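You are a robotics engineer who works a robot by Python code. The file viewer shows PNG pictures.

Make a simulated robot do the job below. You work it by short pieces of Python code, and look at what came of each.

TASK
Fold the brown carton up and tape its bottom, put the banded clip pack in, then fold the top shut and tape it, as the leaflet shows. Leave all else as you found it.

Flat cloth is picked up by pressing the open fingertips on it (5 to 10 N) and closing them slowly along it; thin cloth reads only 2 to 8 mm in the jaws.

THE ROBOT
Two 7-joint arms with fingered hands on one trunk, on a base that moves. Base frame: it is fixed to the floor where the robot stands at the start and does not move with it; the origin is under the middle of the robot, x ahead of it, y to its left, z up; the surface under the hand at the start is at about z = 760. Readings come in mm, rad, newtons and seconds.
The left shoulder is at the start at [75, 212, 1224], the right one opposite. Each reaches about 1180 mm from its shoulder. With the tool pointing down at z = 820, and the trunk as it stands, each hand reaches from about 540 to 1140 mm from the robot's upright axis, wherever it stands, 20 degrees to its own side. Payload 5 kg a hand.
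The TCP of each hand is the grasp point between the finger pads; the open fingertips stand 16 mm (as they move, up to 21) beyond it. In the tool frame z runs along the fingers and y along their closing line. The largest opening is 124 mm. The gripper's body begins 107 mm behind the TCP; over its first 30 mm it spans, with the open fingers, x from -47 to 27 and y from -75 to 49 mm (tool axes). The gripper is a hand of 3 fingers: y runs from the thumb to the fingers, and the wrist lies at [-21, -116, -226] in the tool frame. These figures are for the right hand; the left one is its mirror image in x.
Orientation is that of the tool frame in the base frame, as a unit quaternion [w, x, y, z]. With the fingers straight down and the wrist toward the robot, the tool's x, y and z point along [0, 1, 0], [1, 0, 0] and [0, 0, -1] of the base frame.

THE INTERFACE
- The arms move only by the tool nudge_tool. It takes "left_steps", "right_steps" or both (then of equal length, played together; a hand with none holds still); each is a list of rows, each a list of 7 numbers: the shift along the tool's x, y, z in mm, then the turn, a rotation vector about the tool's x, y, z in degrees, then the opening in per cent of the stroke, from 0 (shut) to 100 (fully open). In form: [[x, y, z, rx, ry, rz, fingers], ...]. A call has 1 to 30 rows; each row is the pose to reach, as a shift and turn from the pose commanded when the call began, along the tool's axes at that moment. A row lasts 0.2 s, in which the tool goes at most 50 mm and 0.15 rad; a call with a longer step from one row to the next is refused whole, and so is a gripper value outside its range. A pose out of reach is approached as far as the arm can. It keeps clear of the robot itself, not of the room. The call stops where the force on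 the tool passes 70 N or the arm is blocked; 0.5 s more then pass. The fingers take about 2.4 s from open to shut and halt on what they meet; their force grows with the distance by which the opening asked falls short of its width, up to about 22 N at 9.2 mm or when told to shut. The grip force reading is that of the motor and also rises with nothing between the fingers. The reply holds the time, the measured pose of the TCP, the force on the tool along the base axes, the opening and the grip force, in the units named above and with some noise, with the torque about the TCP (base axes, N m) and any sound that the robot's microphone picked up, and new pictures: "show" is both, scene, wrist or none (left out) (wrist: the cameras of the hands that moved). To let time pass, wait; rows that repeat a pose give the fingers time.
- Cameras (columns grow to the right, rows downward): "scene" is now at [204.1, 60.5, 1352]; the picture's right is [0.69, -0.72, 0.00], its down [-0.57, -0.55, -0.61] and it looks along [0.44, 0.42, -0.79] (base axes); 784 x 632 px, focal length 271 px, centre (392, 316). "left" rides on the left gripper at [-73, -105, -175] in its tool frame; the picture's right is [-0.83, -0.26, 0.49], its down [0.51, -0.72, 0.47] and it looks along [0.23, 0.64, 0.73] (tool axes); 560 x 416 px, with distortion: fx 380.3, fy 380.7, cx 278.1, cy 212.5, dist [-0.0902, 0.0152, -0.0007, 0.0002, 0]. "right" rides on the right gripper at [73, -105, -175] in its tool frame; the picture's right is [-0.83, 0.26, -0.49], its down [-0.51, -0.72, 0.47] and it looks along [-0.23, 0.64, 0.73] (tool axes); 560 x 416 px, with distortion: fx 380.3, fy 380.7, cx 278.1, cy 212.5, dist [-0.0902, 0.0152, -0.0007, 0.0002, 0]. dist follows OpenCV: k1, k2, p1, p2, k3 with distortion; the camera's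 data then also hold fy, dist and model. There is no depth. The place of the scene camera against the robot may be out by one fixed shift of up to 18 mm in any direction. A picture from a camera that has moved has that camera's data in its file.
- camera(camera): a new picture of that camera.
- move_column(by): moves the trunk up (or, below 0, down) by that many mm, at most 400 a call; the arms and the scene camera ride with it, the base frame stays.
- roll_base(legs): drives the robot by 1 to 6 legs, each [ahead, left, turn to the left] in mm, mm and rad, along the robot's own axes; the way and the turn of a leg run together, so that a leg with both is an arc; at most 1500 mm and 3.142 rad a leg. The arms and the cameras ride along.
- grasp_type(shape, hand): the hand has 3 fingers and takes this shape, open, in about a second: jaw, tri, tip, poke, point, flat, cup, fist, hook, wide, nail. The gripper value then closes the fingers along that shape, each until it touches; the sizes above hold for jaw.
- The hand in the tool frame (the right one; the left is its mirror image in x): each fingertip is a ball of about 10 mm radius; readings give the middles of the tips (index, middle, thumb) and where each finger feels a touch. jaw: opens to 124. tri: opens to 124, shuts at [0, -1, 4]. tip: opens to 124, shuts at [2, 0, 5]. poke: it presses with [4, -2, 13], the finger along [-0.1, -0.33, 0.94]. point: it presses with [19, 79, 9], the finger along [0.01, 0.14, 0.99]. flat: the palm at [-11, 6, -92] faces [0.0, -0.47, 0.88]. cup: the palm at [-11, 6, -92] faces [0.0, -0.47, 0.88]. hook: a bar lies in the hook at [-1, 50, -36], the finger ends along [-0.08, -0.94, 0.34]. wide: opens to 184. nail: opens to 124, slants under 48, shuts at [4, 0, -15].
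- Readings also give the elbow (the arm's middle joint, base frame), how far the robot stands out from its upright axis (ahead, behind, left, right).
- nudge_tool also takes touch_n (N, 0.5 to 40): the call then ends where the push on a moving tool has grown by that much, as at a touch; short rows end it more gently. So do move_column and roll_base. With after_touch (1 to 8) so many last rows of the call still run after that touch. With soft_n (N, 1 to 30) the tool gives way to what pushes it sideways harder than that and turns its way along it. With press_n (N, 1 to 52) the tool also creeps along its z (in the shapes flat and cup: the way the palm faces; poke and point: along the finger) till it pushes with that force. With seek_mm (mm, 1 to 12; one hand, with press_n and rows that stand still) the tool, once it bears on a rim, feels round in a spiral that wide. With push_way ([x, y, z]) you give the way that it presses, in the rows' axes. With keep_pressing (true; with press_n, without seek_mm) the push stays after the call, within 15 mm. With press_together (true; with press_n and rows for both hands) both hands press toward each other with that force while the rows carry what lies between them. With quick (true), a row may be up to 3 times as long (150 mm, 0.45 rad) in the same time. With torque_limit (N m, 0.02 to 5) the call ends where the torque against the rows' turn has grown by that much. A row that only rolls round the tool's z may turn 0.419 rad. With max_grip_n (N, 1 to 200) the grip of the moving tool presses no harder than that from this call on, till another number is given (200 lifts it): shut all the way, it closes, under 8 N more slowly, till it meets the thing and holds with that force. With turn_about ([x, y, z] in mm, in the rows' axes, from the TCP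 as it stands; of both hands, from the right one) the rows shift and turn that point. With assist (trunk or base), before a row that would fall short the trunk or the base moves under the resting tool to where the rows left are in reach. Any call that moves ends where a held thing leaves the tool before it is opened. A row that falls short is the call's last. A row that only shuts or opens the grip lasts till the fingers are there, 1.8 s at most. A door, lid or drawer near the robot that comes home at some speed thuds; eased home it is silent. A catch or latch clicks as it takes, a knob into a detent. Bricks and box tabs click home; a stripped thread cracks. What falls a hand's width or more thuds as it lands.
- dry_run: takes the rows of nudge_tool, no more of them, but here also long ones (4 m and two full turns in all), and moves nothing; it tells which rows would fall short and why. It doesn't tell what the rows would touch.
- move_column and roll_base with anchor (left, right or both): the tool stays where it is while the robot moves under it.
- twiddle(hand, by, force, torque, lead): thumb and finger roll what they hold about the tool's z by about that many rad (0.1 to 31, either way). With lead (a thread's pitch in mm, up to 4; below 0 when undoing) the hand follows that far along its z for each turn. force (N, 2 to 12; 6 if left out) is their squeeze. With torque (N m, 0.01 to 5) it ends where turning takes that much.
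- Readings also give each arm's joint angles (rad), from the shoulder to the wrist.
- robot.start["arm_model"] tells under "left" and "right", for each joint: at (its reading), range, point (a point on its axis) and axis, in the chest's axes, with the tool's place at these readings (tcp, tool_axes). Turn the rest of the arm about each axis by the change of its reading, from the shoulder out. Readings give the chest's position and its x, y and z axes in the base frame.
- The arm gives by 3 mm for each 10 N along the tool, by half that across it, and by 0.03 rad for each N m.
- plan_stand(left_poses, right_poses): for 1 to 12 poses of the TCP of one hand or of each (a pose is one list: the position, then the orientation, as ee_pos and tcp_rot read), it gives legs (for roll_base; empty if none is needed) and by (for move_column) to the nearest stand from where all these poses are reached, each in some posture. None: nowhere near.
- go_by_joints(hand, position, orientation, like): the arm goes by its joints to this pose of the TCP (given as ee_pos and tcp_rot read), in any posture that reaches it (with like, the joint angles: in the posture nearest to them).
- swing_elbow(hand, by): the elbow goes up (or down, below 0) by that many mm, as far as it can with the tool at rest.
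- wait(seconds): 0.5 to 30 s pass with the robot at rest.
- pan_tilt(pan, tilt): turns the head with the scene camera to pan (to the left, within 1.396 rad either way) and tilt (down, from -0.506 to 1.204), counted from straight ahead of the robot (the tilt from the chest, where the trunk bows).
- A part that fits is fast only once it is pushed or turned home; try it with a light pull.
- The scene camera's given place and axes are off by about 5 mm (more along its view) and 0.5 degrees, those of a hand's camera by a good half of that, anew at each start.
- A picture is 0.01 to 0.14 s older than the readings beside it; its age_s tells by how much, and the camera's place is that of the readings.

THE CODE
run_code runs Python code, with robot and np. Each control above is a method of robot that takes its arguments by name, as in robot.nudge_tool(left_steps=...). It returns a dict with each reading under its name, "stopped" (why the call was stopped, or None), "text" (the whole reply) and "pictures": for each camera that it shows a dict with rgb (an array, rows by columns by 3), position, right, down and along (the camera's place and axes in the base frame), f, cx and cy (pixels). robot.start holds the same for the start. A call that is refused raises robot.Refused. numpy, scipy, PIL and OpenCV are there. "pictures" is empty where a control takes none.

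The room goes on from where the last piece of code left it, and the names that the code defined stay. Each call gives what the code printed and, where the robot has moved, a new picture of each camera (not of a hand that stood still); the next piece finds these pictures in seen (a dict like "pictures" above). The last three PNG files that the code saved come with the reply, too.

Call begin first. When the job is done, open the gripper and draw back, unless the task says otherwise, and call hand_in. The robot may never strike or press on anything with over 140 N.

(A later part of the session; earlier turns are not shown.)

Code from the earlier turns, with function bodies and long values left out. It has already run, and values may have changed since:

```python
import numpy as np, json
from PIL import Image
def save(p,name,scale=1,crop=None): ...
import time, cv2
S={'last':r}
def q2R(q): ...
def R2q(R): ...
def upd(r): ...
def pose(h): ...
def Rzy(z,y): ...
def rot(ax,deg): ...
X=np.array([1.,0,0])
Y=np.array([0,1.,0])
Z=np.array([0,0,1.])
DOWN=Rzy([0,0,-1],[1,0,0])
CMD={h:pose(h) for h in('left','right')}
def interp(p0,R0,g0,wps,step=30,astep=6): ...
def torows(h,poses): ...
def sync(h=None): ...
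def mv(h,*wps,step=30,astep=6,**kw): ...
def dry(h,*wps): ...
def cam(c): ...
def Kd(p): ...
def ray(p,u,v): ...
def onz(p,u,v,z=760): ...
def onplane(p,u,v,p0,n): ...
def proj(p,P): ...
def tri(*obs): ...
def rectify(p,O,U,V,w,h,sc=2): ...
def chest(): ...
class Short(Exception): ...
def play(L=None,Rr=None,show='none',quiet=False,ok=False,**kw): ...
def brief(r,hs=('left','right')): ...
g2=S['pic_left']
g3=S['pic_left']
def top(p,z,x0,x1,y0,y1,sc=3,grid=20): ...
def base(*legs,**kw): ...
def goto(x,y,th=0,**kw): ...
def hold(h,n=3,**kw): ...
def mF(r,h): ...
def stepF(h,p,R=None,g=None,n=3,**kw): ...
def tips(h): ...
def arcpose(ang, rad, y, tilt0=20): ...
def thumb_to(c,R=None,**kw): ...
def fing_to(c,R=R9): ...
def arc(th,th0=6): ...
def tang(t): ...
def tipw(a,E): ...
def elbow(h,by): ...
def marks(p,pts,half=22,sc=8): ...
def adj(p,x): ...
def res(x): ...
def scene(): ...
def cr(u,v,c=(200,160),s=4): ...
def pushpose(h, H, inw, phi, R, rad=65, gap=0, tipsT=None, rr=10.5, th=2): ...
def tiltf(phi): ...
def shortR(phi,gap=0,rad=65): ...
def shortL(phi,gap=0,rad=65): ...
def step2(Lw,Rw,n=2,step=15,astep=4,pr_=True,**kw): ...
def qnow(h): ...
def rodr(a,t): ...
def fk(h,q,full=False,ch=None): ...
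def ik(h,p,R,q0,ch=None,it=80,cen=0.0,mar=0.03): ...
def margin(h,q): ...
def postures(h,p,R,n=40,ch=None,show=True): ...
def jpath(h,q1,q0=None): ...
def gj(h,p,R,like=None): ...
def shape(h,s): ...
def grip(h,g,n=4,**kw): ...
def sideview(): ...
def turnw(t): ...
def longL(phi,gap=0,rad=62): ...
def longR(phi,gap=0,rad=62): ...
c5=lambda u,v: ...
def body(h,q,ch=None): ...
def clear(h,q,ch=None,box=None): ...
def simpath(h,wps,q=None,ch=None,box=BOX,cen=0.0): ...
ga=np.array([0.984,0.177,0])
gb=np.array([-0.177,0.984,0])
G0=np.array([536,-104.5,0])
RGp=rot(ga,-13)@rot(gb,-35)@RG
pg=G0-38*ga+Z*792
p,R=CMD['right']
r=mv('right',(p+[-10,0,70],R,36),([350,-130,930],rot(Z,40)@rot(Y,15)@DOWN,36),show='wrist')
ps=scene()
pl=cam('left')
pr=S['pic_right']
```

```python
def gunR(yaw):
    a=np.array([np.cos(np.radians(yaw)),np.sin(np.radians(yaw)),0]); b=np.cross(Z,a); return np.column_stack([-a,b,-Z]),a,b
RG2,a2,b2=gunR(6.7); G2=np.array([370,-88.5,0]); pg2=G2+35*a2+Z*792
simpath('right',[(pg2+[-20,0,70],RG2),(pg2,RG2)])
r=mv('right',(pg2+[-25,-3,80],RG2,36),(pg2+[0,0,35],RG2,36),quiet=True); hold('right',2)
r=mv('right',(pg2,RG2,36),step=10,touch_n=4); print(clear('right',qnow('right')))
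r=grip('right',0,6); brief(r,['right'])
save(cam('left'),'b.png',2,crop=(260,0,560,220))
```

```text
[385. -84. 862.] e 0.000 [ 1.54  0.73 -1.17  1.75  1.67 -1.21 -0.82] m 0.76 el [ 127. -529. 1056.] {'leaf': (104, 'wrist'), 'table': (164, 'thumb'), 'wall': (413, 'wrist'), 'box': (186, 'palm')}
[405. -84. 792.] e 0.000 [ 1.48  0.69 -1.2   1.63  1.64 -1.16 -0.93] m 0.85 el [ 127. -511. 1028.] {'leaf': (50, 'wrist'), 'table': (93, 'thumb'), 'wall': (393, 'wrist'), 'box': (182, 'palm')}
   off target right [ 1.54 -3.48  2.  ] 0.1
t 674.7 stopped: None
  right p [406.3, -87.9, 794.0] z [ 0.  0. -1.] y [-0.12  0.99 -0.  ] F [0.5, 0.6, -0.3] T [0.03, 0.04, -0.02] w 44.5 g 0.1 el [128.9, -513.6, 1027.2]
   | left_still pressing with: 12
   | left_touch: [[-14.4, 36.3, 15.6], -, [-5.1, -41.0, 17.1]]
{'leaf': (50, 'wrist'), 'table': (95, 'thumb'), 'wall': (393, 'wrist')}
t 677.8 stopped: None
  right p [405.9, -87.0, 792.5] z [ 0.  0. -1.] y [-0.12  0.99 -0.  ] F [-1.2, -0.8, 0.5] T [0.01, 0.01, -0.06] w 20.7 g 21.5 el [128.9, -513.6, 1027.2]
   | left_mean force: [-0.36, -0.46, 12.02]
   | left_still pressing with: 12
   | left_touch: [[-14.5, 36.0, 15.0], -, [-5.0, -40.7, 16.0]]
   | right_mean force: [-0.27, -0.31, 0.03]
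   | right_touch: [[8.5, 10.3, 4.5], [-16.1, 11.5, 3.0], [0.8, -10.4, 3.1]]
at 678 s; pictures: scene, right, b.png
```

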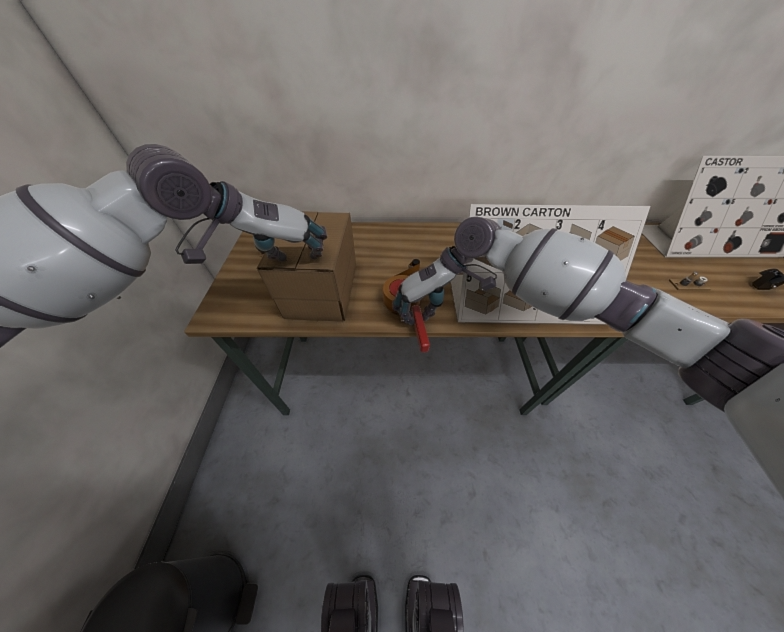

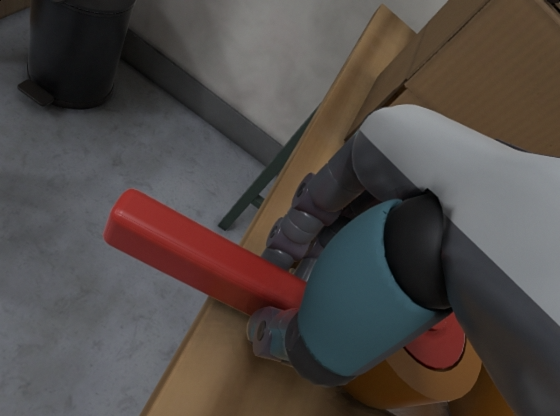

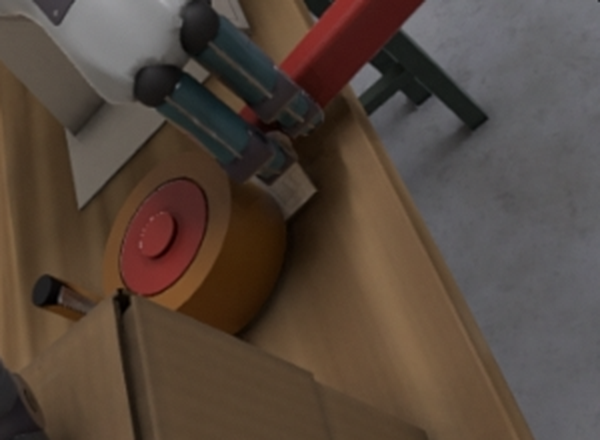

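```python
ref0=cam('right'); GRIP0=pose('right'); p,R=CMD['right']; p=p.copy()
for dz in (3,7,12,20):
    r=stepF('right',p+[0,0,dz],n=4)
def cmpref(name='a.png'):
    a=np.array(ref0['rgb'])[160:416,80:480]; b=np.array(cam('right')['rgb'])[160:416,80:480]
    def red(x): x=x.astype(int); return ((x[...,0]>1.9*x[...,1]+5)&(x[...,0]>40)).astype(np.uint8)
    b=b.astype(np.uint8).copy(); b=cv2.resize(b,None,fx=2,fy=2,interpolation=cv2.INTER_CUBIC)
    cs,_=cv2.findContours(cv2.resize(red(a)*255,None,fx=2,fy=2)//128,cv2.RETR_EXTERNAL,cv2.CHAIN_APPROX_NONE)
    cv2.drawContours(b,[c for c in cs if len(c)>60],-1,(0,255,0),1); Image.fromarray(b).save(name)
cmpref()
save(cam('left'),'b.png',2,crop=(260,0,560,220))
```

```text
[406.3 -86.1 796. ] F [ 0.64 -0.28 -1.98] T [-0.02, 0.02, 0.03] w 20.6 g 21.9 | oF [ 0.5  -0.38 11.64] left_touch: [[-14.0, 35.7, 16.1], -, [-5.0, -41.3, 15.9]] right_touch: [[7.8, 11.3, 4.5], [-16.2, 11.4, 3.1], [-0.4, -10.4, 3.3]]
[405.4 -85.7 799.7] F [ 0.1  -0.17 -2.16] T [-0.05, 0.09, -0.02] w 20.7 g 22.4 | oF [-0.58  0.44 11.88] left_touch: [[-13.5, 36.2, 15.9], -, [-5.0, -40.0, 15.7]] right_touch: [[8.6, 10.8, 4.2], [-16.1, 11.9, 2.3], [-0.3, -10.4, 2.8]]
[405.7 -87.2 804.7] F [ 0.   -0.02 -2.89] T [-0.13, 0.07, 0.0] w 20.7 g 22.0 | oF [-0.44  0.42 11.65] left_touch: [[-14.1, 35.8, 15.9], -, [-5.1, -41.0, 15.9]] right_touch: [[7.8, 10.7, 3.9], [-16.7, 12.5, 2.9], [0.0, -11.1, 2.9]]
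[403.9 -86.  813.3] F [ 0.11 -0.11 -3.07] T [-0.08, 0.1, 0.0] w 20.4 g 21.6 | oF [-1.25  0.48 11.84] left_touch: [[-13.1, 36.6, 16.5], -, [-4.6, -39.9, 16.6]] right_touch: [[7.6, 11.1, 4.3], [-16.0, 11.8, 3.0], [1.0, -10.6, 2.2]]
at 683 s; pictures: scene, right, left, a.png, b.png
```

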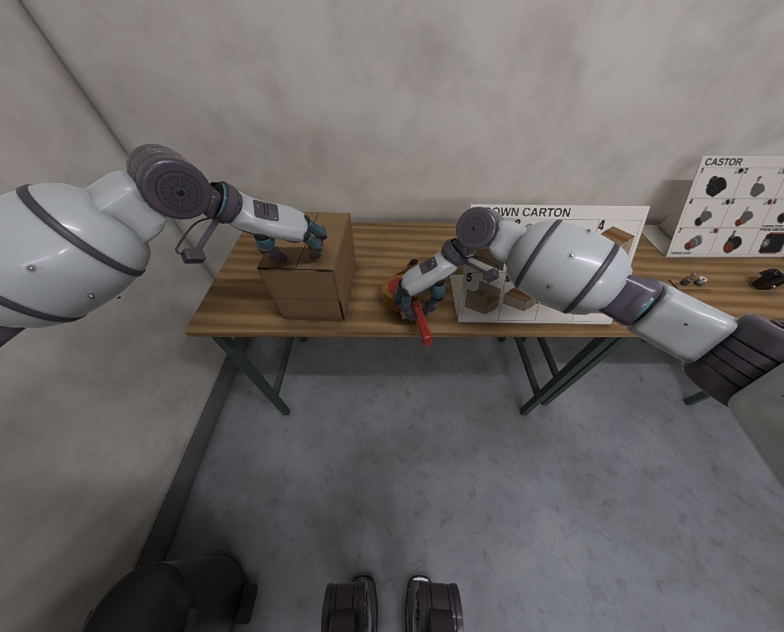

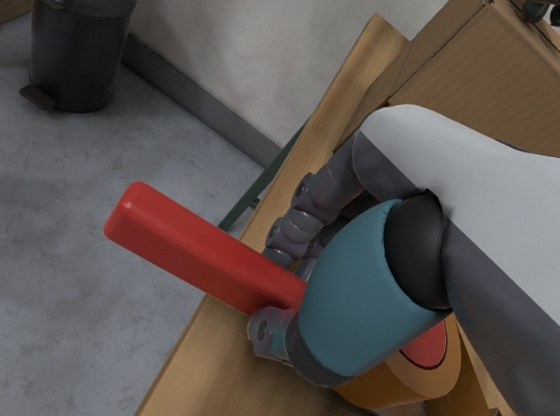

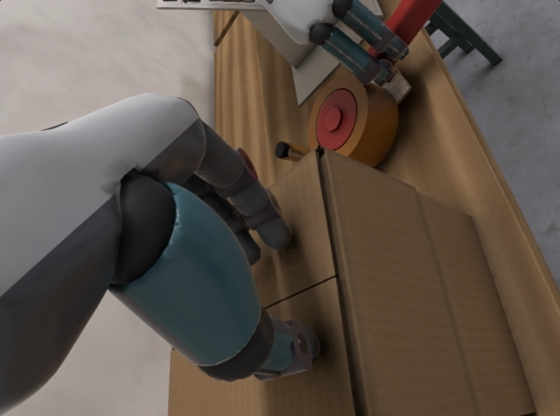

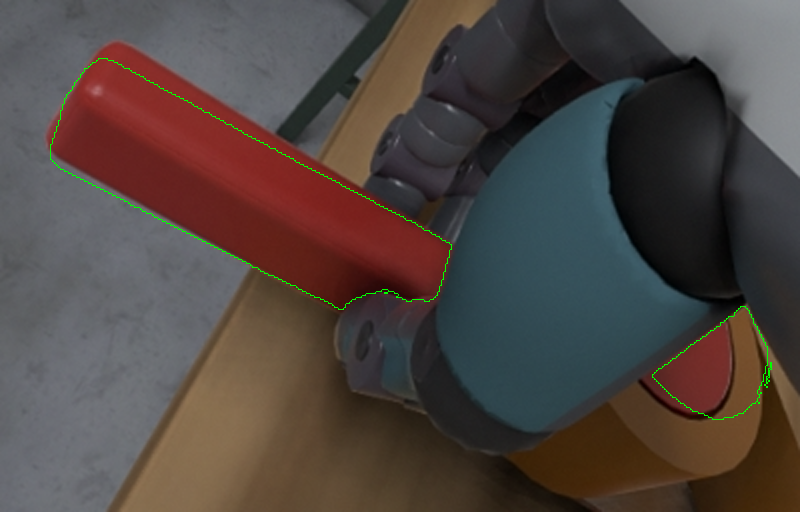

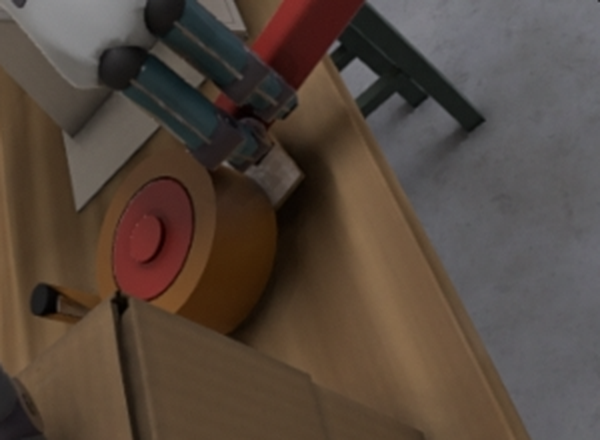

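```python
for dz in (10,3,0,-2):
    r=stepF('right',p+[0,0,dz],n=3)
cmpref()
def gunview(pic,z,sc=3.5):
    O=G0+35*ga+Z*z
    im=rectify(pic,O+220*ga+100*gb,-gb,-ga,170,250,sc).copy()
    for a in range(-20,221,20):
        cv2.putText(im,str(a),(2,int((220-a)*sc)+4),0,0.4,(255,255,0),1)
        for b in range(-60,101,20): cv2.circle(im,(int((100-b)*sc),int((220-a)*sc)),2 if a==0 or b==0 else 1,(0,255,255),-1)
    for b in range(-60,101,20): cv2.putText(im,str(b),(int((100-b)*sc)-8,14),0,0.4,(255,255,0),1)
    return im
Image.fromarray(np.hstack([gunview(g2,762),gunview(g3,762),gunview(g3,812)])).save('b.png')
```

```text
[405.3 -86.7 803.9] F [ 0.37  0.18 -2.25] T [-0.06, 0.05, 0.0] w 20.6 g 21.6 | oF [-0.93  0.51 11.99] left_touch: [[-12.7, 36.2, 15.9], -, [-5.5, -41.2, 16.0]] right_touch: [[7.8, 10.4, 4.0], [-16.7, 12.5, 2.8], [0.4, -10.5, 2.6]]
[405.2 -86.4 796.7] F [-0.78 -0.3  -0.7 ] T [0.04, 0.0, 0.05] w 20.6 g 21.6 | oF [-0.51  0.34 11.82] left_touch: [[-13.0, 36.8, 16.2], -, [-5.1, -40.5, 16.0]] right_touch: [[8.4, 9.9, 3.6], [-15.7, 10.3, 3.0], [0.8, -10.7, 2.9]]
[405.2 -86.5 795.6] F [-0.9  -0.67 -0.81] T [0.1, -0.06, 0.07] w 20.3 g 21.7 | oF [-0.63  0.98 12.12] left_touch: [[-13.6, 36.1, 15.6], -, [-4.6, -39.7, 15.3]] right_touch: [[8.1, 10.0, 4.9], [-15.7, 10.6, 3.9], [0.0, -10.8, 3.2]]
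[404.9 -85.7 793.6] F [-1.01 -0.34  0.79] T [0.11, -0.05, 0.05] w 20.3 g 21.7 | oF [-0.21  0.18 11.63] left_touch: [[-12.5, 36.5, 15.5], -, [-4.8, -40.1, 15.9]] right_touch: [[7.7, 10.0, 5.2], [-15.6, 10.4, 2.2], [-0.1, -12.6, 2.3]]
at 687 s; pictures: scene, right, a.png, b.png
```

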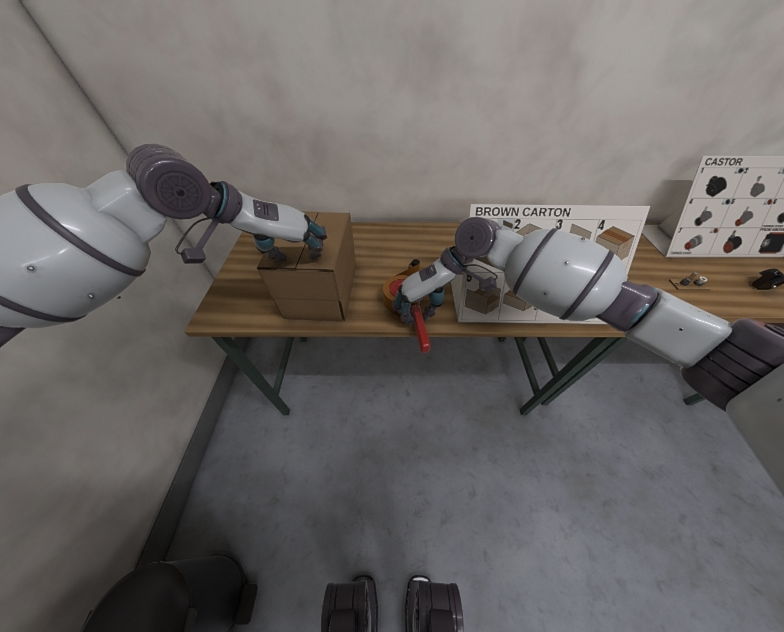

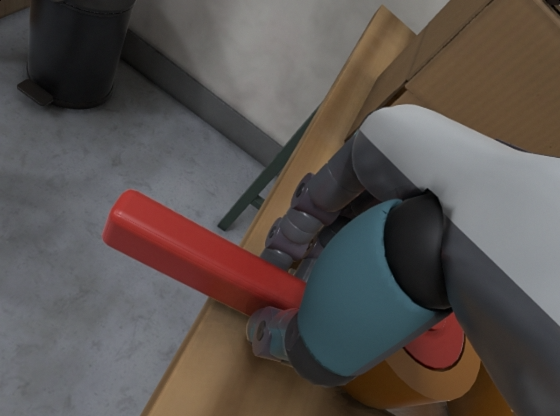

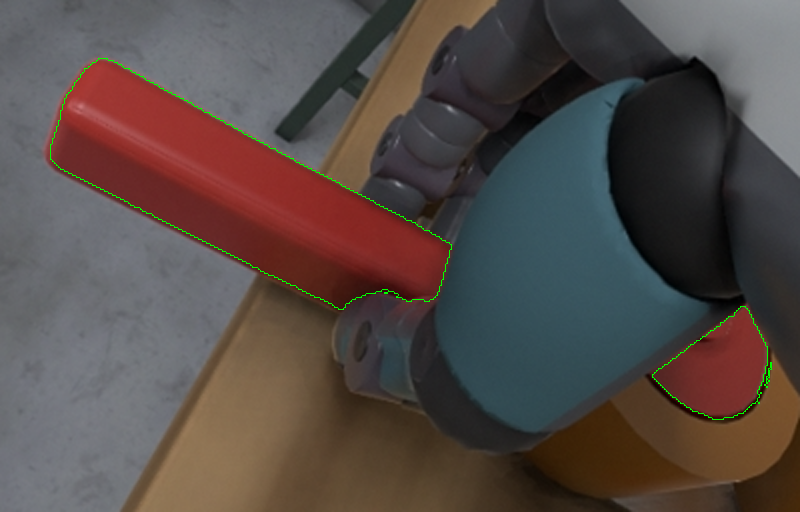

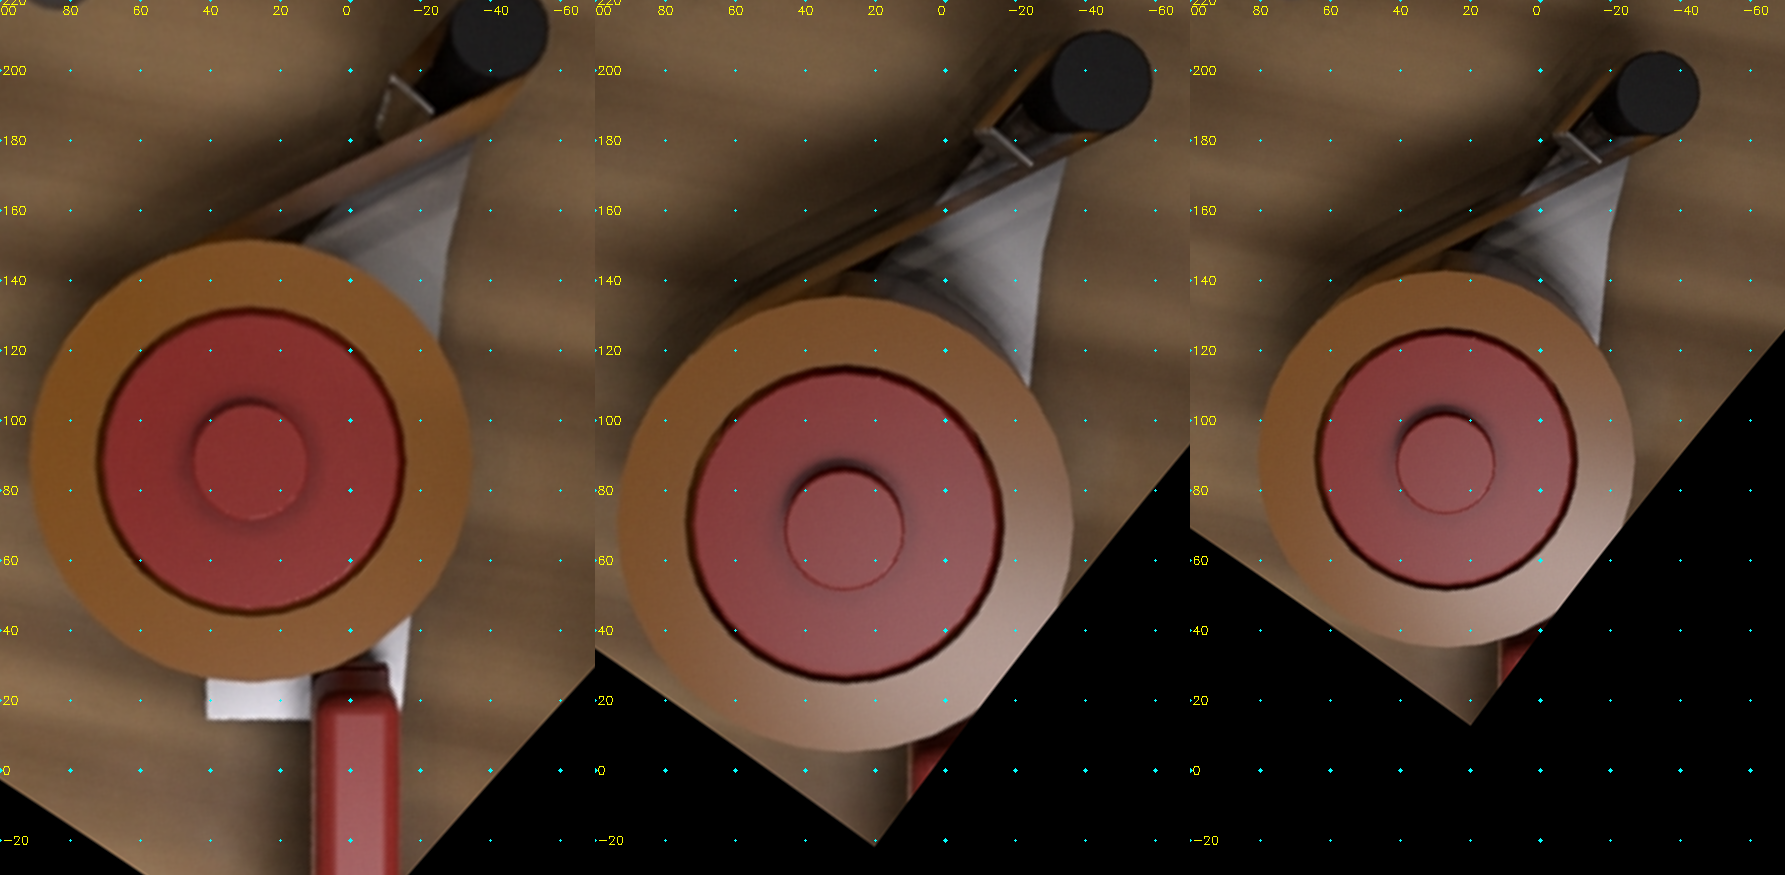

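```python
_t=np.linspace(0,2*np.pi,36,endpoint=False)
ROL=np.array([193.5,-33.5,0.]); BLADE=np.array([182,-6,0.]); ROLL=np.array([89,27,0.])
GPTS=np.array([[15,41,-28.5],[15,-14,-28.5],[150,-28,-28.5],[185,-37,-28.5],[198,-36,-28.5],[197,-27,-28.5],[130,30,-28.5]]+
  [[ROL[0]+12*np.cos(t),ROL[1]+12*np.sin(t),c] for t in _t for c in(-25,25)]+[[89+54*np.cos(t),27+54*np.sin(t),c] for t in _t for c in(-24,24)])
def gunM(yaw,psi,rho): return rot(Z,yaw)@rot(Y,psi)@rot(X,rho)
# gun frame in the tool frame
T_M=np.column_stack([[-1,0,0],[0,1,0],[0,0,-1.]]); T_p=np.array([0,0,4.])
def tool_from_gun(o,M): R=M@T_M.T; return np.array(o)-R@T_p,R
def gun_now():
    p,R=pose('right'); return p+R@T_p,R@T_M
def standgun(yaw,psi,rho,xy,lift=0):
    M=gunM(yaw,psi,rho); piv=M@np.array([195,-35,-28.5]); o=np.array([xy[0]-piv[0],xy[1]-piv[1],760+lift-(GPTS@M.T)[:,2].min()])
    return tool_from_gun(o,M)
o,M=gun_now(); xy0=(o+M@np.array([195,-35,-28.5]))[:2]; print(o,xy0)
UP=[(6.7,0,0,xy0),(6.7,10,0,xy0),(6.7,22,0,xy0+[-30,0]),(6.7,30,5,xy0+[-110,10]),(6.7,38,22,xy0+[-125,15]),(5,46,42,xy0+[-125,15]),(3,54,60,xy0+[-125,15]),(0,62,74,xy0+[-125,15])]
W=[standgun(*u) for u in UP]+[standgun(0,70,84,xy0+[-125,15],30),standgun(0,85,90,xy0+[-140,50],70)]
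simpath('right',W)
```

```text
[404.92 -85.69 789.6 ] [602.77 -97.8 ]
[405. -86. 792.] e 0.000 [ 1.49  0.69 -1.2   1.63  1.64 -1.16 -0.93] m 0.85 el [ 127. -512. 1029.] {'leaf': (50, 'wrist'), 'table': (94, 'thumb'), 'wall': (393, 'wrist'), 'box': (184, 'palm')}
[414. -85. 826.] e 0.000 [ 1.56  0.63 -1.19  1.51  1.77 -1.32 -0.9 ] m 0.68 el [ 155. -486. 1044.] {'leaf': (24, 'wrist'), 'table': (127, 'thumb'), 'wall': (346, 'wrist'), 'box': (180, 'palm')}
[401. -83. 864.] e 0.000 [ 1.61  0.58 -1.2   1.41  1.91 -1.49 -0.81] m 0.52 el [ 175. -465. 1057.] {'leaf': (11, 'wrist'), 'table': (159, 'thumb'), 'wall': (314, 'wrist'), 'box': (176, 'palm')}
[339. -74. 890.] e 0.000 [ 1.56  0.64 -1.16  1.55  2.02 -1.48 -0.68] m 0.53 el [ 152. -491. 1046.] {'leaf': (42, 'wrist'), 'table': (175, 'thumb'), 'wall': (353, 'wrist'), 'box': (179, 'palm')}
[349. -77. 918.] e 0.000 [ 1.46  0.67 -1.05  1.49  2.24 -1.41 -0.68] m 0.60 el [ 126. -507. 1021.] {'leaf': (18, 'wrist'), 'table': (179, 'thumb'), 'wall': (343, 'wrist'), 'box': (221, 'palm')}
[377. -87. 940.] e 0.000 [ 1.32  0.72 -0.92  1.47  2.44 -1.25 -0.67] m 0.42 el [  86. -525.  988.] {'leaf': (3, 'wrist'), 'table': (146, 'fore'), 'wall': (356, 'wrist'), 'box': (258, 'thumb')}
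[401. -97. 954.] e 0.000 [ 1.15  0.75 -0.8   1.52  2.6  -1.01 -0.65] m 0.26 el [  38. -541.  956.] {'leaf': (13, 'wrist'), 'table': (120, 'fore'), 'wall': (395, 'wrist'), 'box': (274, 'thumb')}
[ 424. -104.  962.] e 0.000 [ 1.01  0.77 -0.7   1.63  2.7  -0.73 -0.62] m 0.16 el [  -6. -551.  932.] {'leaf': (39, 'wrist'), 'table': (97, 'wrist'), 'wall': (422, 'palm'), 'box': (278, 'thumb')}
[ 447. -111.  996.] e 0.000 [ 0.99  0.81 -0.68  1.73  2.75 -0.49 -0.5 ] m 0.11 el [ -18. -564.  938.] {'leaf': (57, 'palm'), 'table': (123, 'wrist'), 'wall': (426, 'palm'), 'box': (278, 'thumb')}
[ 481.  -80. 1038.] e 0.000 [ 1.24  0.9  -0.96  1.82  2.76 -0.16 -0.17] m 0.10 el [  26. -588. 1007.] {'leaf': (71, 'palm'), 'table': (184, 'wrist'), 'wall': (413, 'palm'), 'box': (248, 'thumb')}
at 687 s; pictures: none, as the robot has not moved
```

```python
def tapeM(lam,tyaw=180):
    t=np.array([np.cos(np.radians(tyaw)),np.sin(np.radians(tyaw)),0]); l=np.radians(lam)
    a=-np.cos(l)*Z-np.sin(l)*t; b=-np.cos(l)*t+np.sin(l)*Z; return np.column_stack([a,b,np.cross(a,b)])
def tapepose(c,lam,tyaw=180):
    M=tapeM(lam,tyaw); return tool_from_gun(np.array(c)-M@ROL,M)
def chest_at(x,y,th=0,dz=0):
    c,C=chest(); x0,y0,t0=S['last']['robot x, y, heading']; Q=rot(Z,np.degrees(th-t0)) if th!=t0 else np.eye(3)
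    return Q@(c-[x0,y0,0])+[x,y,dz],Q@C
ch=chest_at(-200,0)
for c,l in (([672,185,900],10),([672,185,961],0),([530,192,961],0),([402,198,955],45),([402,198,900],60),([402,198,900],20)):
    p_,R_=tapepose(c,l); print(c,l,p_.round()); postures('right',p_,R_,n=14,ch=ch)
```

```text
[672, 185, 900] 10 [ 671.  181. 1096.]
[ 1.55  0.42 -1.17  1.48  1.25 -0.01  1.27] margin 0.83 elbow [ 272. -379. 1022.]
[ 1.55  0.42 -1.17  1.48 -1.84  0.01 -1.92] margin 0.82 elbow [ 272. -379. 1021.]
[ 1.32  0.27 -0.77  1.48  1.41 -0.3   0.82] margin 0.67 elbow [ 234. -317.  931.]
[672, 185, 961] 0 [ 706.  181. 1154.]
[ 1.65  0.4  -1.13  1.43 -1.89  0.2  -1.67] margin 0.8 elbow [ 295. -367. 1061.]
[ 1.44  0.26 -0.77  1.43  1.22 -0.45  1.2 ] margin 0.66 elbow [ 270. -310.  978.]
[530, 192, 961] 0 [ 564.  188. 1154.]
[ 1.19  0.24 -0.63  1.86  0.79 -0.65  1.52] margin 0.64 elbow [ 196. -307.  887.]
[ 1.25  0.32 -0.72  1.86 -2.39  0.58 -1.5 ] margin 0.48 elbow [ 210. -339.  912.]
[402, 198, 955] 45 [ 289.  194. 1116.]
[ 0.77  0.37 -0.78  2.29  0.59 -0.15  0.87] margin 0.22 elbow [  23. -360.  798.]
[ 1.23  0.62 -1.27  2.29  1.95  0.43 -0.28] margin 0.22 elbow [ 157. -461.  933.]
[ 0.75  0.35 -0.76  2.29 -2.42  0.17 -2.43] margin 0.22 elbow [  15. -351.  792.]
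[402, 198, 900] 60 [ 251.  194. 1026.]
[ 0.77  0.5  -0.97  2.16  0.27  0.26  0.92] margin 0.35 elbow [  12. -415.  817.]
[ 0.89  0.56 -1.1   2.16 -2.43 -0.33 -2.62] margin 0.35 elbow [  52. -439.  846.]
[ 0.38  0.08 -0.5   2.16  1.9  -0.61 -0.91] margin 0.35 elbow [-146. -234.  750.]
[402, 198, 900] 20 [ 367.  194. 1093.]
[ 0.77  0.26 -0.66  2.22  0.56 -0.46  1.22] margin 0.29 elbow [  30. -314.  787.]
[ 0.73  0.2  -0.61  2.22 -2.49  0.5  -2.05] margin 0.29 elbow [  13. -288.  776.]
[ 1.94  0.6  -1.94  2.22 -0.89 -0.87 -2.86] margin 0.15 elbow [ 283. -454. 1166.]
at 687 s; pictures: none, as the robot has not moved
```

```python
xy1=np.array([490,-95.])
UP=[(6.7,0,0,xy0),(6.7,7,0,xy0),(0,9,0,xy0+[-60,0]),(-20,12,0,xy1),(-20,20,15,xy1),(-20,28,35,xy1),(-20,36,55,xy1),(-20,45,70,xy1)]
W=[standgun(*u) for u in UP]+[standgun(-18,52,82,xy1+[0,10],25),standgun(-10,70,90,xy1+[-10,60],60),standgun(0,90,90,[470,0],90)]
simpath('right',W)
dry('right',*W[1:])
```

```text
[405. -86. 792.] e 0.000 [ 1.49  0.69 -1.2   1.63  1.64 -1.16 -0.93] m 0.85 el [ 127. -512. 1029.] {'leaf': (50, 'wrist'), 'table': (94, 'thumb'), 'wall': (393, 'wrist'), 'box': (184, 'palm')}
[410. -85. 816.] e 0.000 [ 1.54  0.65 -1.2   1.55  1.74 -1.28 -0.91] m 0.73 el [ 146. -495. 1039.] {'leaf': (33, 'wrist'), 'table': (117, 'thumb'), 'wall': (360, 'wrist'), 'box': (181, 'palm')}
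[355. -63. 823.] e 0.000 [ 1.5   0.71 -1.21  1.74  1.67 -1.18 -0.66] m 0.78 el [ 126. -518. 1036.] {'leaf': (88, 'wrist'), 'table': (124, 'thumb'), 'wall': (421, 'wrist'), 'box': (163, 'palm')}
[329.   1. 833.] e 0.000 [ 1.49  0.69 -1.25  1.89  1.42 -1.03 -0.11] m 0.63 el [ 127. -512. 1029.] {'leaf': (152, 'wrist'), 'table': (141, 'thumb'), 'wall': (479, 'wrist'), 'box': (120, 'palm')}
[339. -13. 866.] e 0.000 [ 1.38  0.78 -1.11  1.88  1.67 -0.86 -0.28] m 0.63 el [  83. -547. 1013.] {'leaf': (126, 'wrist'), 'table': (151, 'thumb'), 'wall': (472, 'wrist'), 'box': (169, 'palm')}
[352. -34. 897.] e 0.000 [ 1.15  0.84 -0.9   1.87  2.   -0.66 -0.53] m 0.64 el [  19. -570.  974.] {'leaf': (111, 'palm'), 'table': (151, 'thumb'), 'wall': (486, 'palm'), 'box': (214, 'thumb')}
[366. -57. 920.] e 0.000 [ 0.87  0.78 -0.63  1.87  2.29 -0.54 -0.78] m 0.57 el [ -50. -555.  910.] {'leaf': (105, 'palm'), 'table': (125, 'wrist'), 'wall': (498, 'palm'), 'box': (240, 'thumb')}
[383. -76. 938.] e 0.000 [ 0.7   0.67 -0.45  1.88  2.44 -0.46 -0.84] m 0.43 el [ -98. -520.  860.] {'leaf': (102, 'palm'), 'table': (105, 'wrist'), 'wall': (506, 'palm'), 'box': (250, 'thumb')}
[397. -83. 972.] e 0.000 [ 0.63  0.6  -0.38  1.93  2.5  -0.33 -0.81] m 0.36 el [-117. -493.  836.] {'leaf': (114, 'palm'), 'table': (118, 'wrist'), 'wall': (511, 'palm'), 'box': (247, 'thumb')}
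[ 441.  -61. 1025.] e 0.000 [ 0.89  0.74 -0.64  1.95  2.63 -0.04 -0.49] m 0.24 el [ -39. -541.  902.] {'leaf': (108, 'palm'), 'table': (158, 'wrist'), 'wall': (472, 'palm'), 'box': (217, 'thumb')}
[ 505.  -32. 1056.] e 0.001 [ 1.46  0.86 -1.19  1.8   2.83 -0.06 -0.08] m 0.03 el [  78. -574. 1050.] {'leaf': (65, 'palm'), 'table': (212, 'wrist'), 'wall': (390, 'palm'), 'box': (208, 'thumb')}
every row is in reach
right fingertips at the last pose, as now bent (base frame): [[524.0, -27.0, 1062.0], [525.0, -29.0, 1037.0], [488.0, -29.0, 1053.0]]
at 687 s; pictures: scene
```

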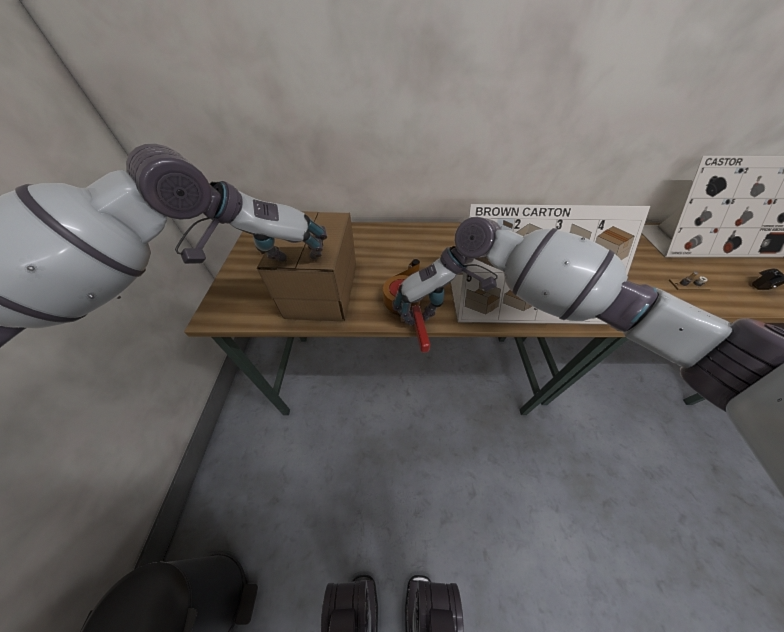

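```python
def upath(us,n=3):
    out=[]
    for u0,u1 in zip(us[:-1],us[1:]):
        for t in np.linspace(0,1,n+1)[1:]:
            out.append(standgun(*[np.array(a)*(1-t)+np.array(b)*t for a,b in zip(u0,u1)]))
    return out
for i in range(0,5):
    r=mv('right',*upath(UP[i:i+2]),step=12,astep=3,quiet=True); r=hold('right',2)
    print(np.array(r['right_ee_pos']),mF(r,'right'),r['right_wrist_torque'],r['right_width'],qnow('right'),clear('right',qnow('right'))['leaf'])
cmpref()
```

```text
[411.9 -86.5 814.1] [-0.83  0.47 -2.21] [-0.13, -0.08, 0.08] 19.2 [ 1.53  0.64 -1.19  1.54  1.73 -1.28 -0.9 ] (31, 'wrist')
[356.6 -63.2 821. ] [-0.76  0.   -2.12] [-0.14, -0.02, 0.04] 19.2 [ 1.5   0.7  -1.21  1.73  1.67 -1.19 -0.66] (86, 'wrist')
[331.1  -0.8 832. ] [-0.32 -0.01 -2.28] [-0.18, 0.01, 0.04] 19.2 [ 1.49  0.69 -1.24  1.88  1.43 -1.04 -0.12] (148, 'wrist')
[340.  -13.6 865.6] [ 0.14 -0.25 -2.4 ] [-0.12, 0.02, -0.02] 19.5 [ 1.37  0.78 -1.09  1.88  1.66 -0.86 -0.27] (125, 'wrist')
[354.1 -34.2 893.8] [-0.55 -0.14 -1.85] [-0.16, 0.1, -0.03] 19.5 [ 1.13  0.83 -0.88  1.87  1.99 -0.68 -0.53] (107, 'palm')
at 699 s; pictures: scene, right, a.png
```

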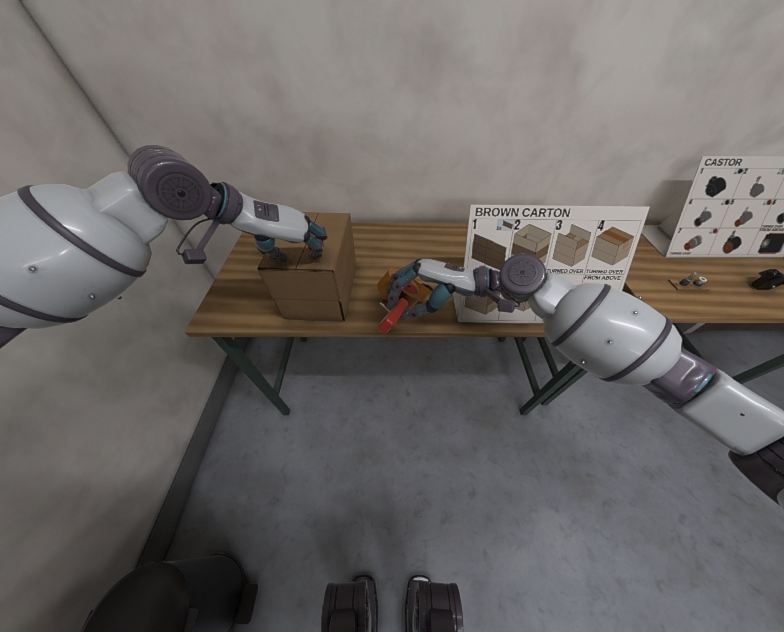

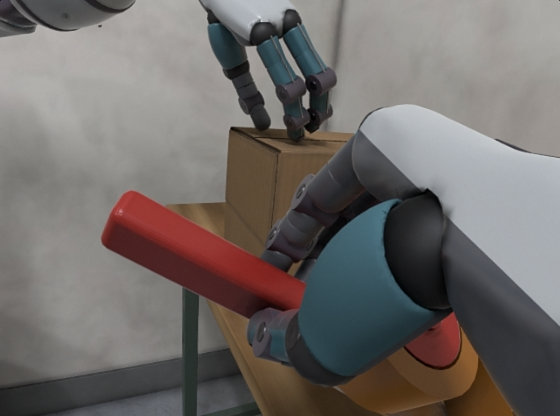

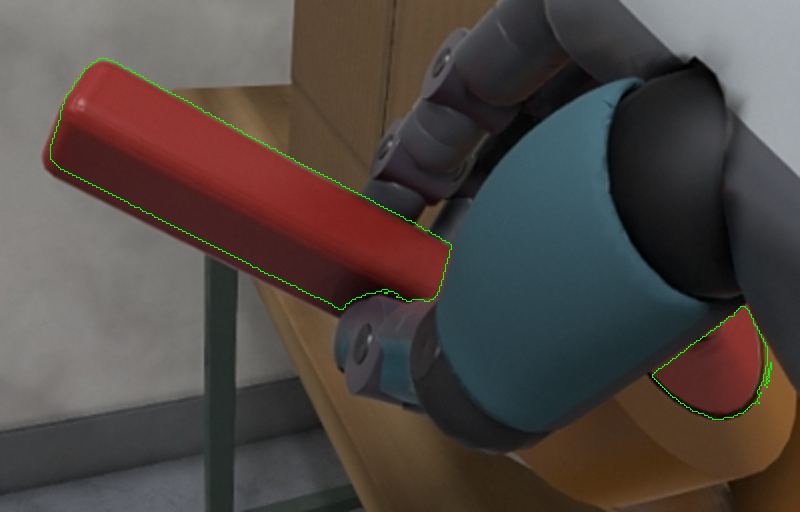

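```python
def stat():
    r=hold('right',3); R=pose('right')[1]
    print(np.array(r['right_ee_pos']),'F',mF(r,'right'),'Ttool',R.T@np.array(r['right_wrist_torque']),'w',r['right_width'],qnow('right'),clear('right',qnow('right'))['leaf'])
for i in range(5,7):
    r=mv('right',*upath(UP[i:i+2]),step=12,astep=3,quiet=True); stat()
for w in W[8:]:
    r=mv('right',w,step=15,astep=3,quiet=True); stat()
cmpref(); save(scene(),'b.png',4,crop=(290,130,500,350)); save(cam('left'),'c.png',1.5)
```

```text
[367.2 -56.4 919.1] F [-0.01  0.22 -2.44] Ttool [ 0.09 -0.02  0.08] w 19.4 [ 0.85  0.77 -0.61  1.87  2.26 -0.56 -0.76] (103, 'palm')
[384.5 -76.  935.6] F [ 0.18 -0.02 -2.07] Ttool [-0.03 -0.03  0.08] w 19.4 [ 0.69  0.67 -0.44  1.88  2.39 -0.46 -0.8 ] (101, 'palm')
[398.6 -84.4 969.8] F [ 0.06  0.17 -4.43] Ttool [ 0.07 -0.02  0.19] w 17.6 [ 0.62  0.58 -0.36  1.93  2.44 -0.34 -0.76] (111, 'palm')
[ 442.2  -61.4 1022.5] F [ 0.15 -0.01 -4.08] Ttool [ 0.01 -0.05  0.2 ] w 18.0 [ 0.88  0.74 -0.63  1.95  2.49 -0.04 -0.36] (106, 'palm')
[ 506.1  -32.7 1052.5] F [-0.04  0.22 -4.2 ] Ttool [ 0.04 -0.03  0.07] w 18.5 [ 1.44  0.85 -1.17  1.8   2.52 -0.06  0.23] (64, 'palm')
at 712 s; pictures: scene, right, a.png, b.png, c.png
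```

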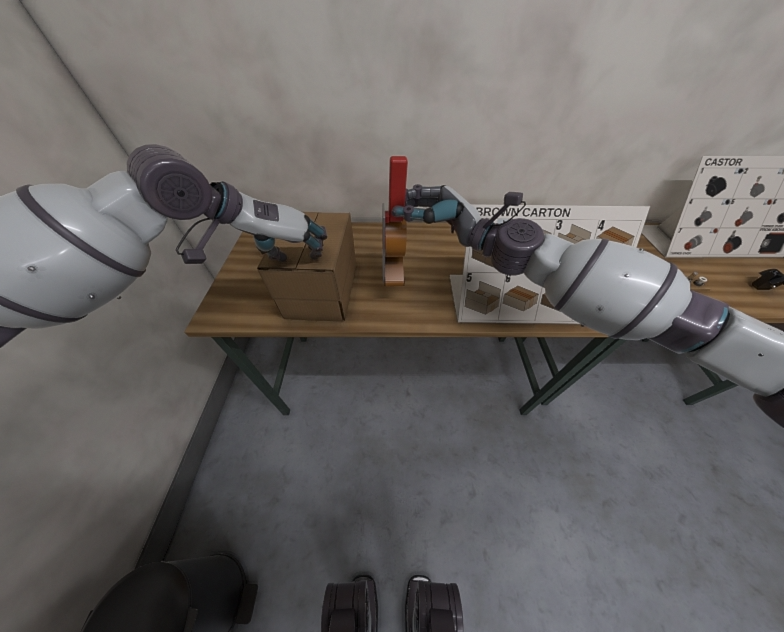

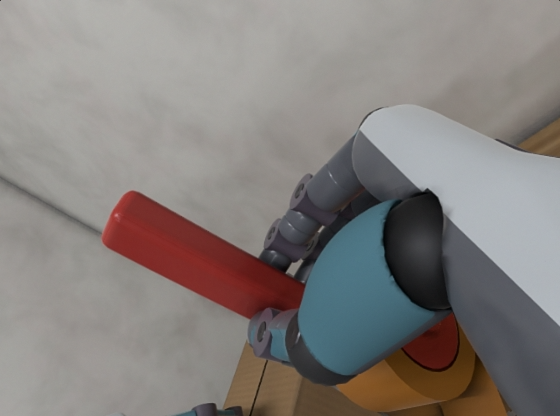

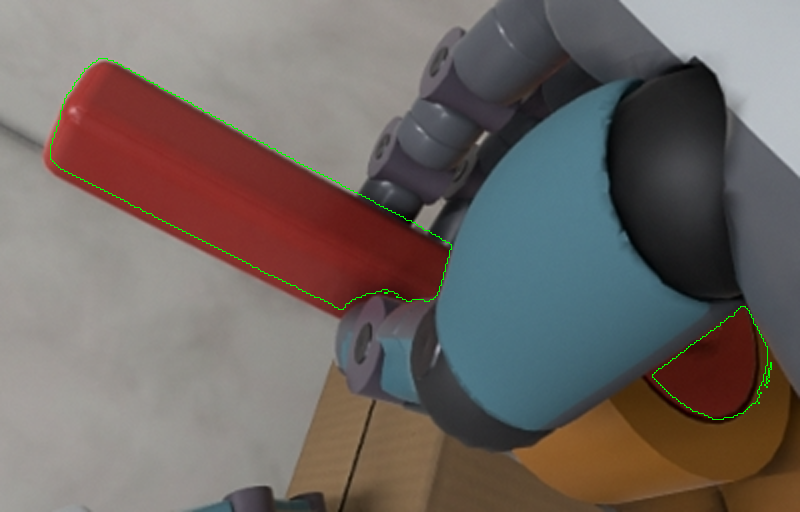

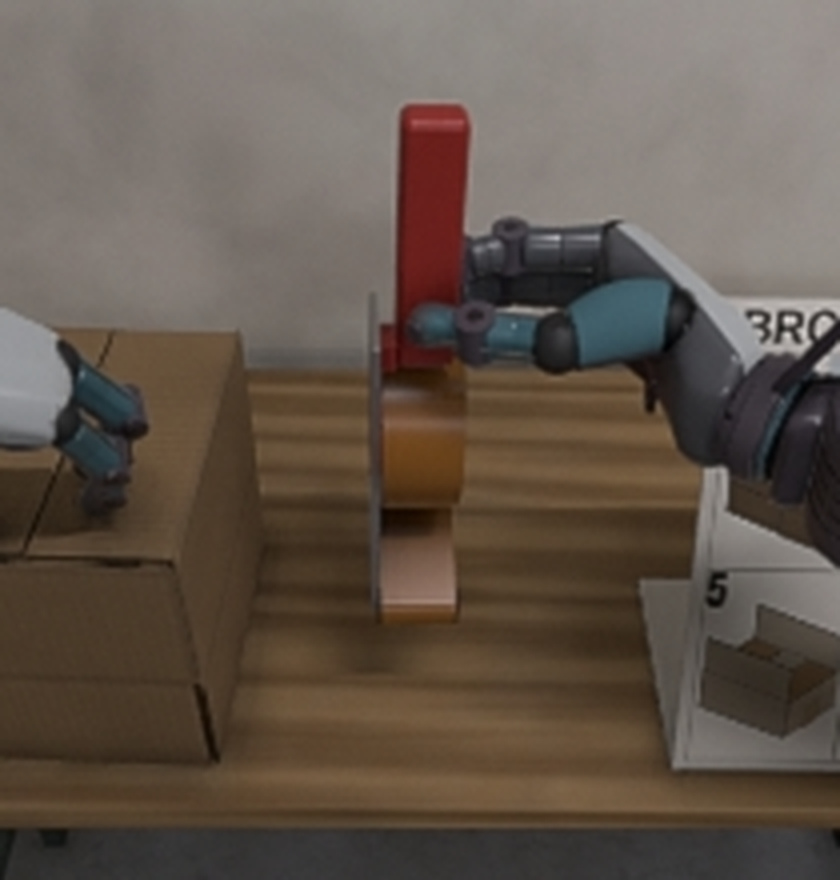

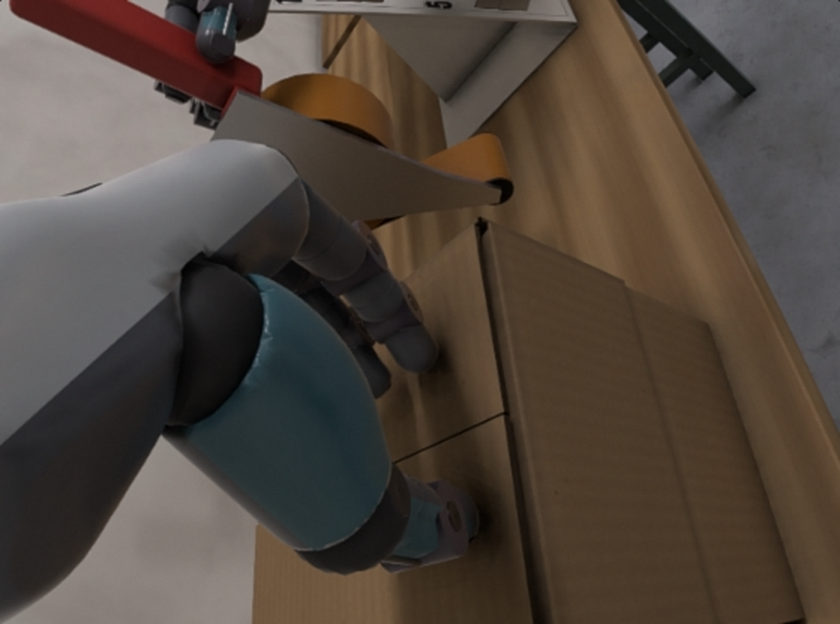

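```python
def gunlines():
    t=np.linspace(0,2*np.pi,37); L=[]
    for c in(-25,25): L.append(np.c_[ROL[0]+12*np.cos(t),ROL[1]+12*np.sin(t),0*t+c])
    for c in(-24,24): L.append(np.c_[89+54*np.cos(t),27+54*np.sin(t),0*t+c])
    L.append(np.c_[89+37*np.cos(t),27+37*np.sin(t),0*t+24])
    L.append(np.array([[182,-6,-25],[182,-6,25.]]))
    L.append(np.array([[15,41,-27.5],[15,-14,-27.5],[150,-28,-27.5],[185,-37,-27.5]]))
    for b in(-10.5,10.5): L.append(np.array([[-101,b,-15.5],[27,b,-15.5],[27,b,15.5],[-101,b,15.5],[-101,b,-15.5]]))
    return L
def overlay(pic,lines,crop=None,sc=3,col=(0,255,0)):
    im=np.array(pic['rgb']).astype(np.uint8); c=crop or (0,0,im.shape[1],im.shape[0])
    im=cv2.resize(im[c[1]:c[3],c[0]:c[2]],None,fx=sc,fy=sc,interpolation=cv2.INTER_CUBIC)
    for L in lines:
        uv=(proj(pic,L)-np.array(c[:2])+0.5)*sc-0.5
        if np.isfinite(uv).all() and abs(uv).max()<1e5: cv2.polylines(im,[np.round(uv).astype(np.int32)],False,col,1,cv2.LINE_AA)
    return im
def gunover(pic,crop=None,sc=3):
    o,M=gun_now(); return overlay(pic,[o+L@M.T for L in gunlines()],crop,sc)
ps=scene(); pl=cam('left'); pr=cam('right')
Image.fromarray(gunover(ps,(360,145,440,300),6)).save('a.png')
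Image.fromarray(gunover(pl,(0,0,380,170),3)).save('b.png')
Image.fromarray(gunover(pr,(80,160,520,416),2)).save('c.png')
```

```text
at 712 s; pictures: a.png, b.png, c.png
```

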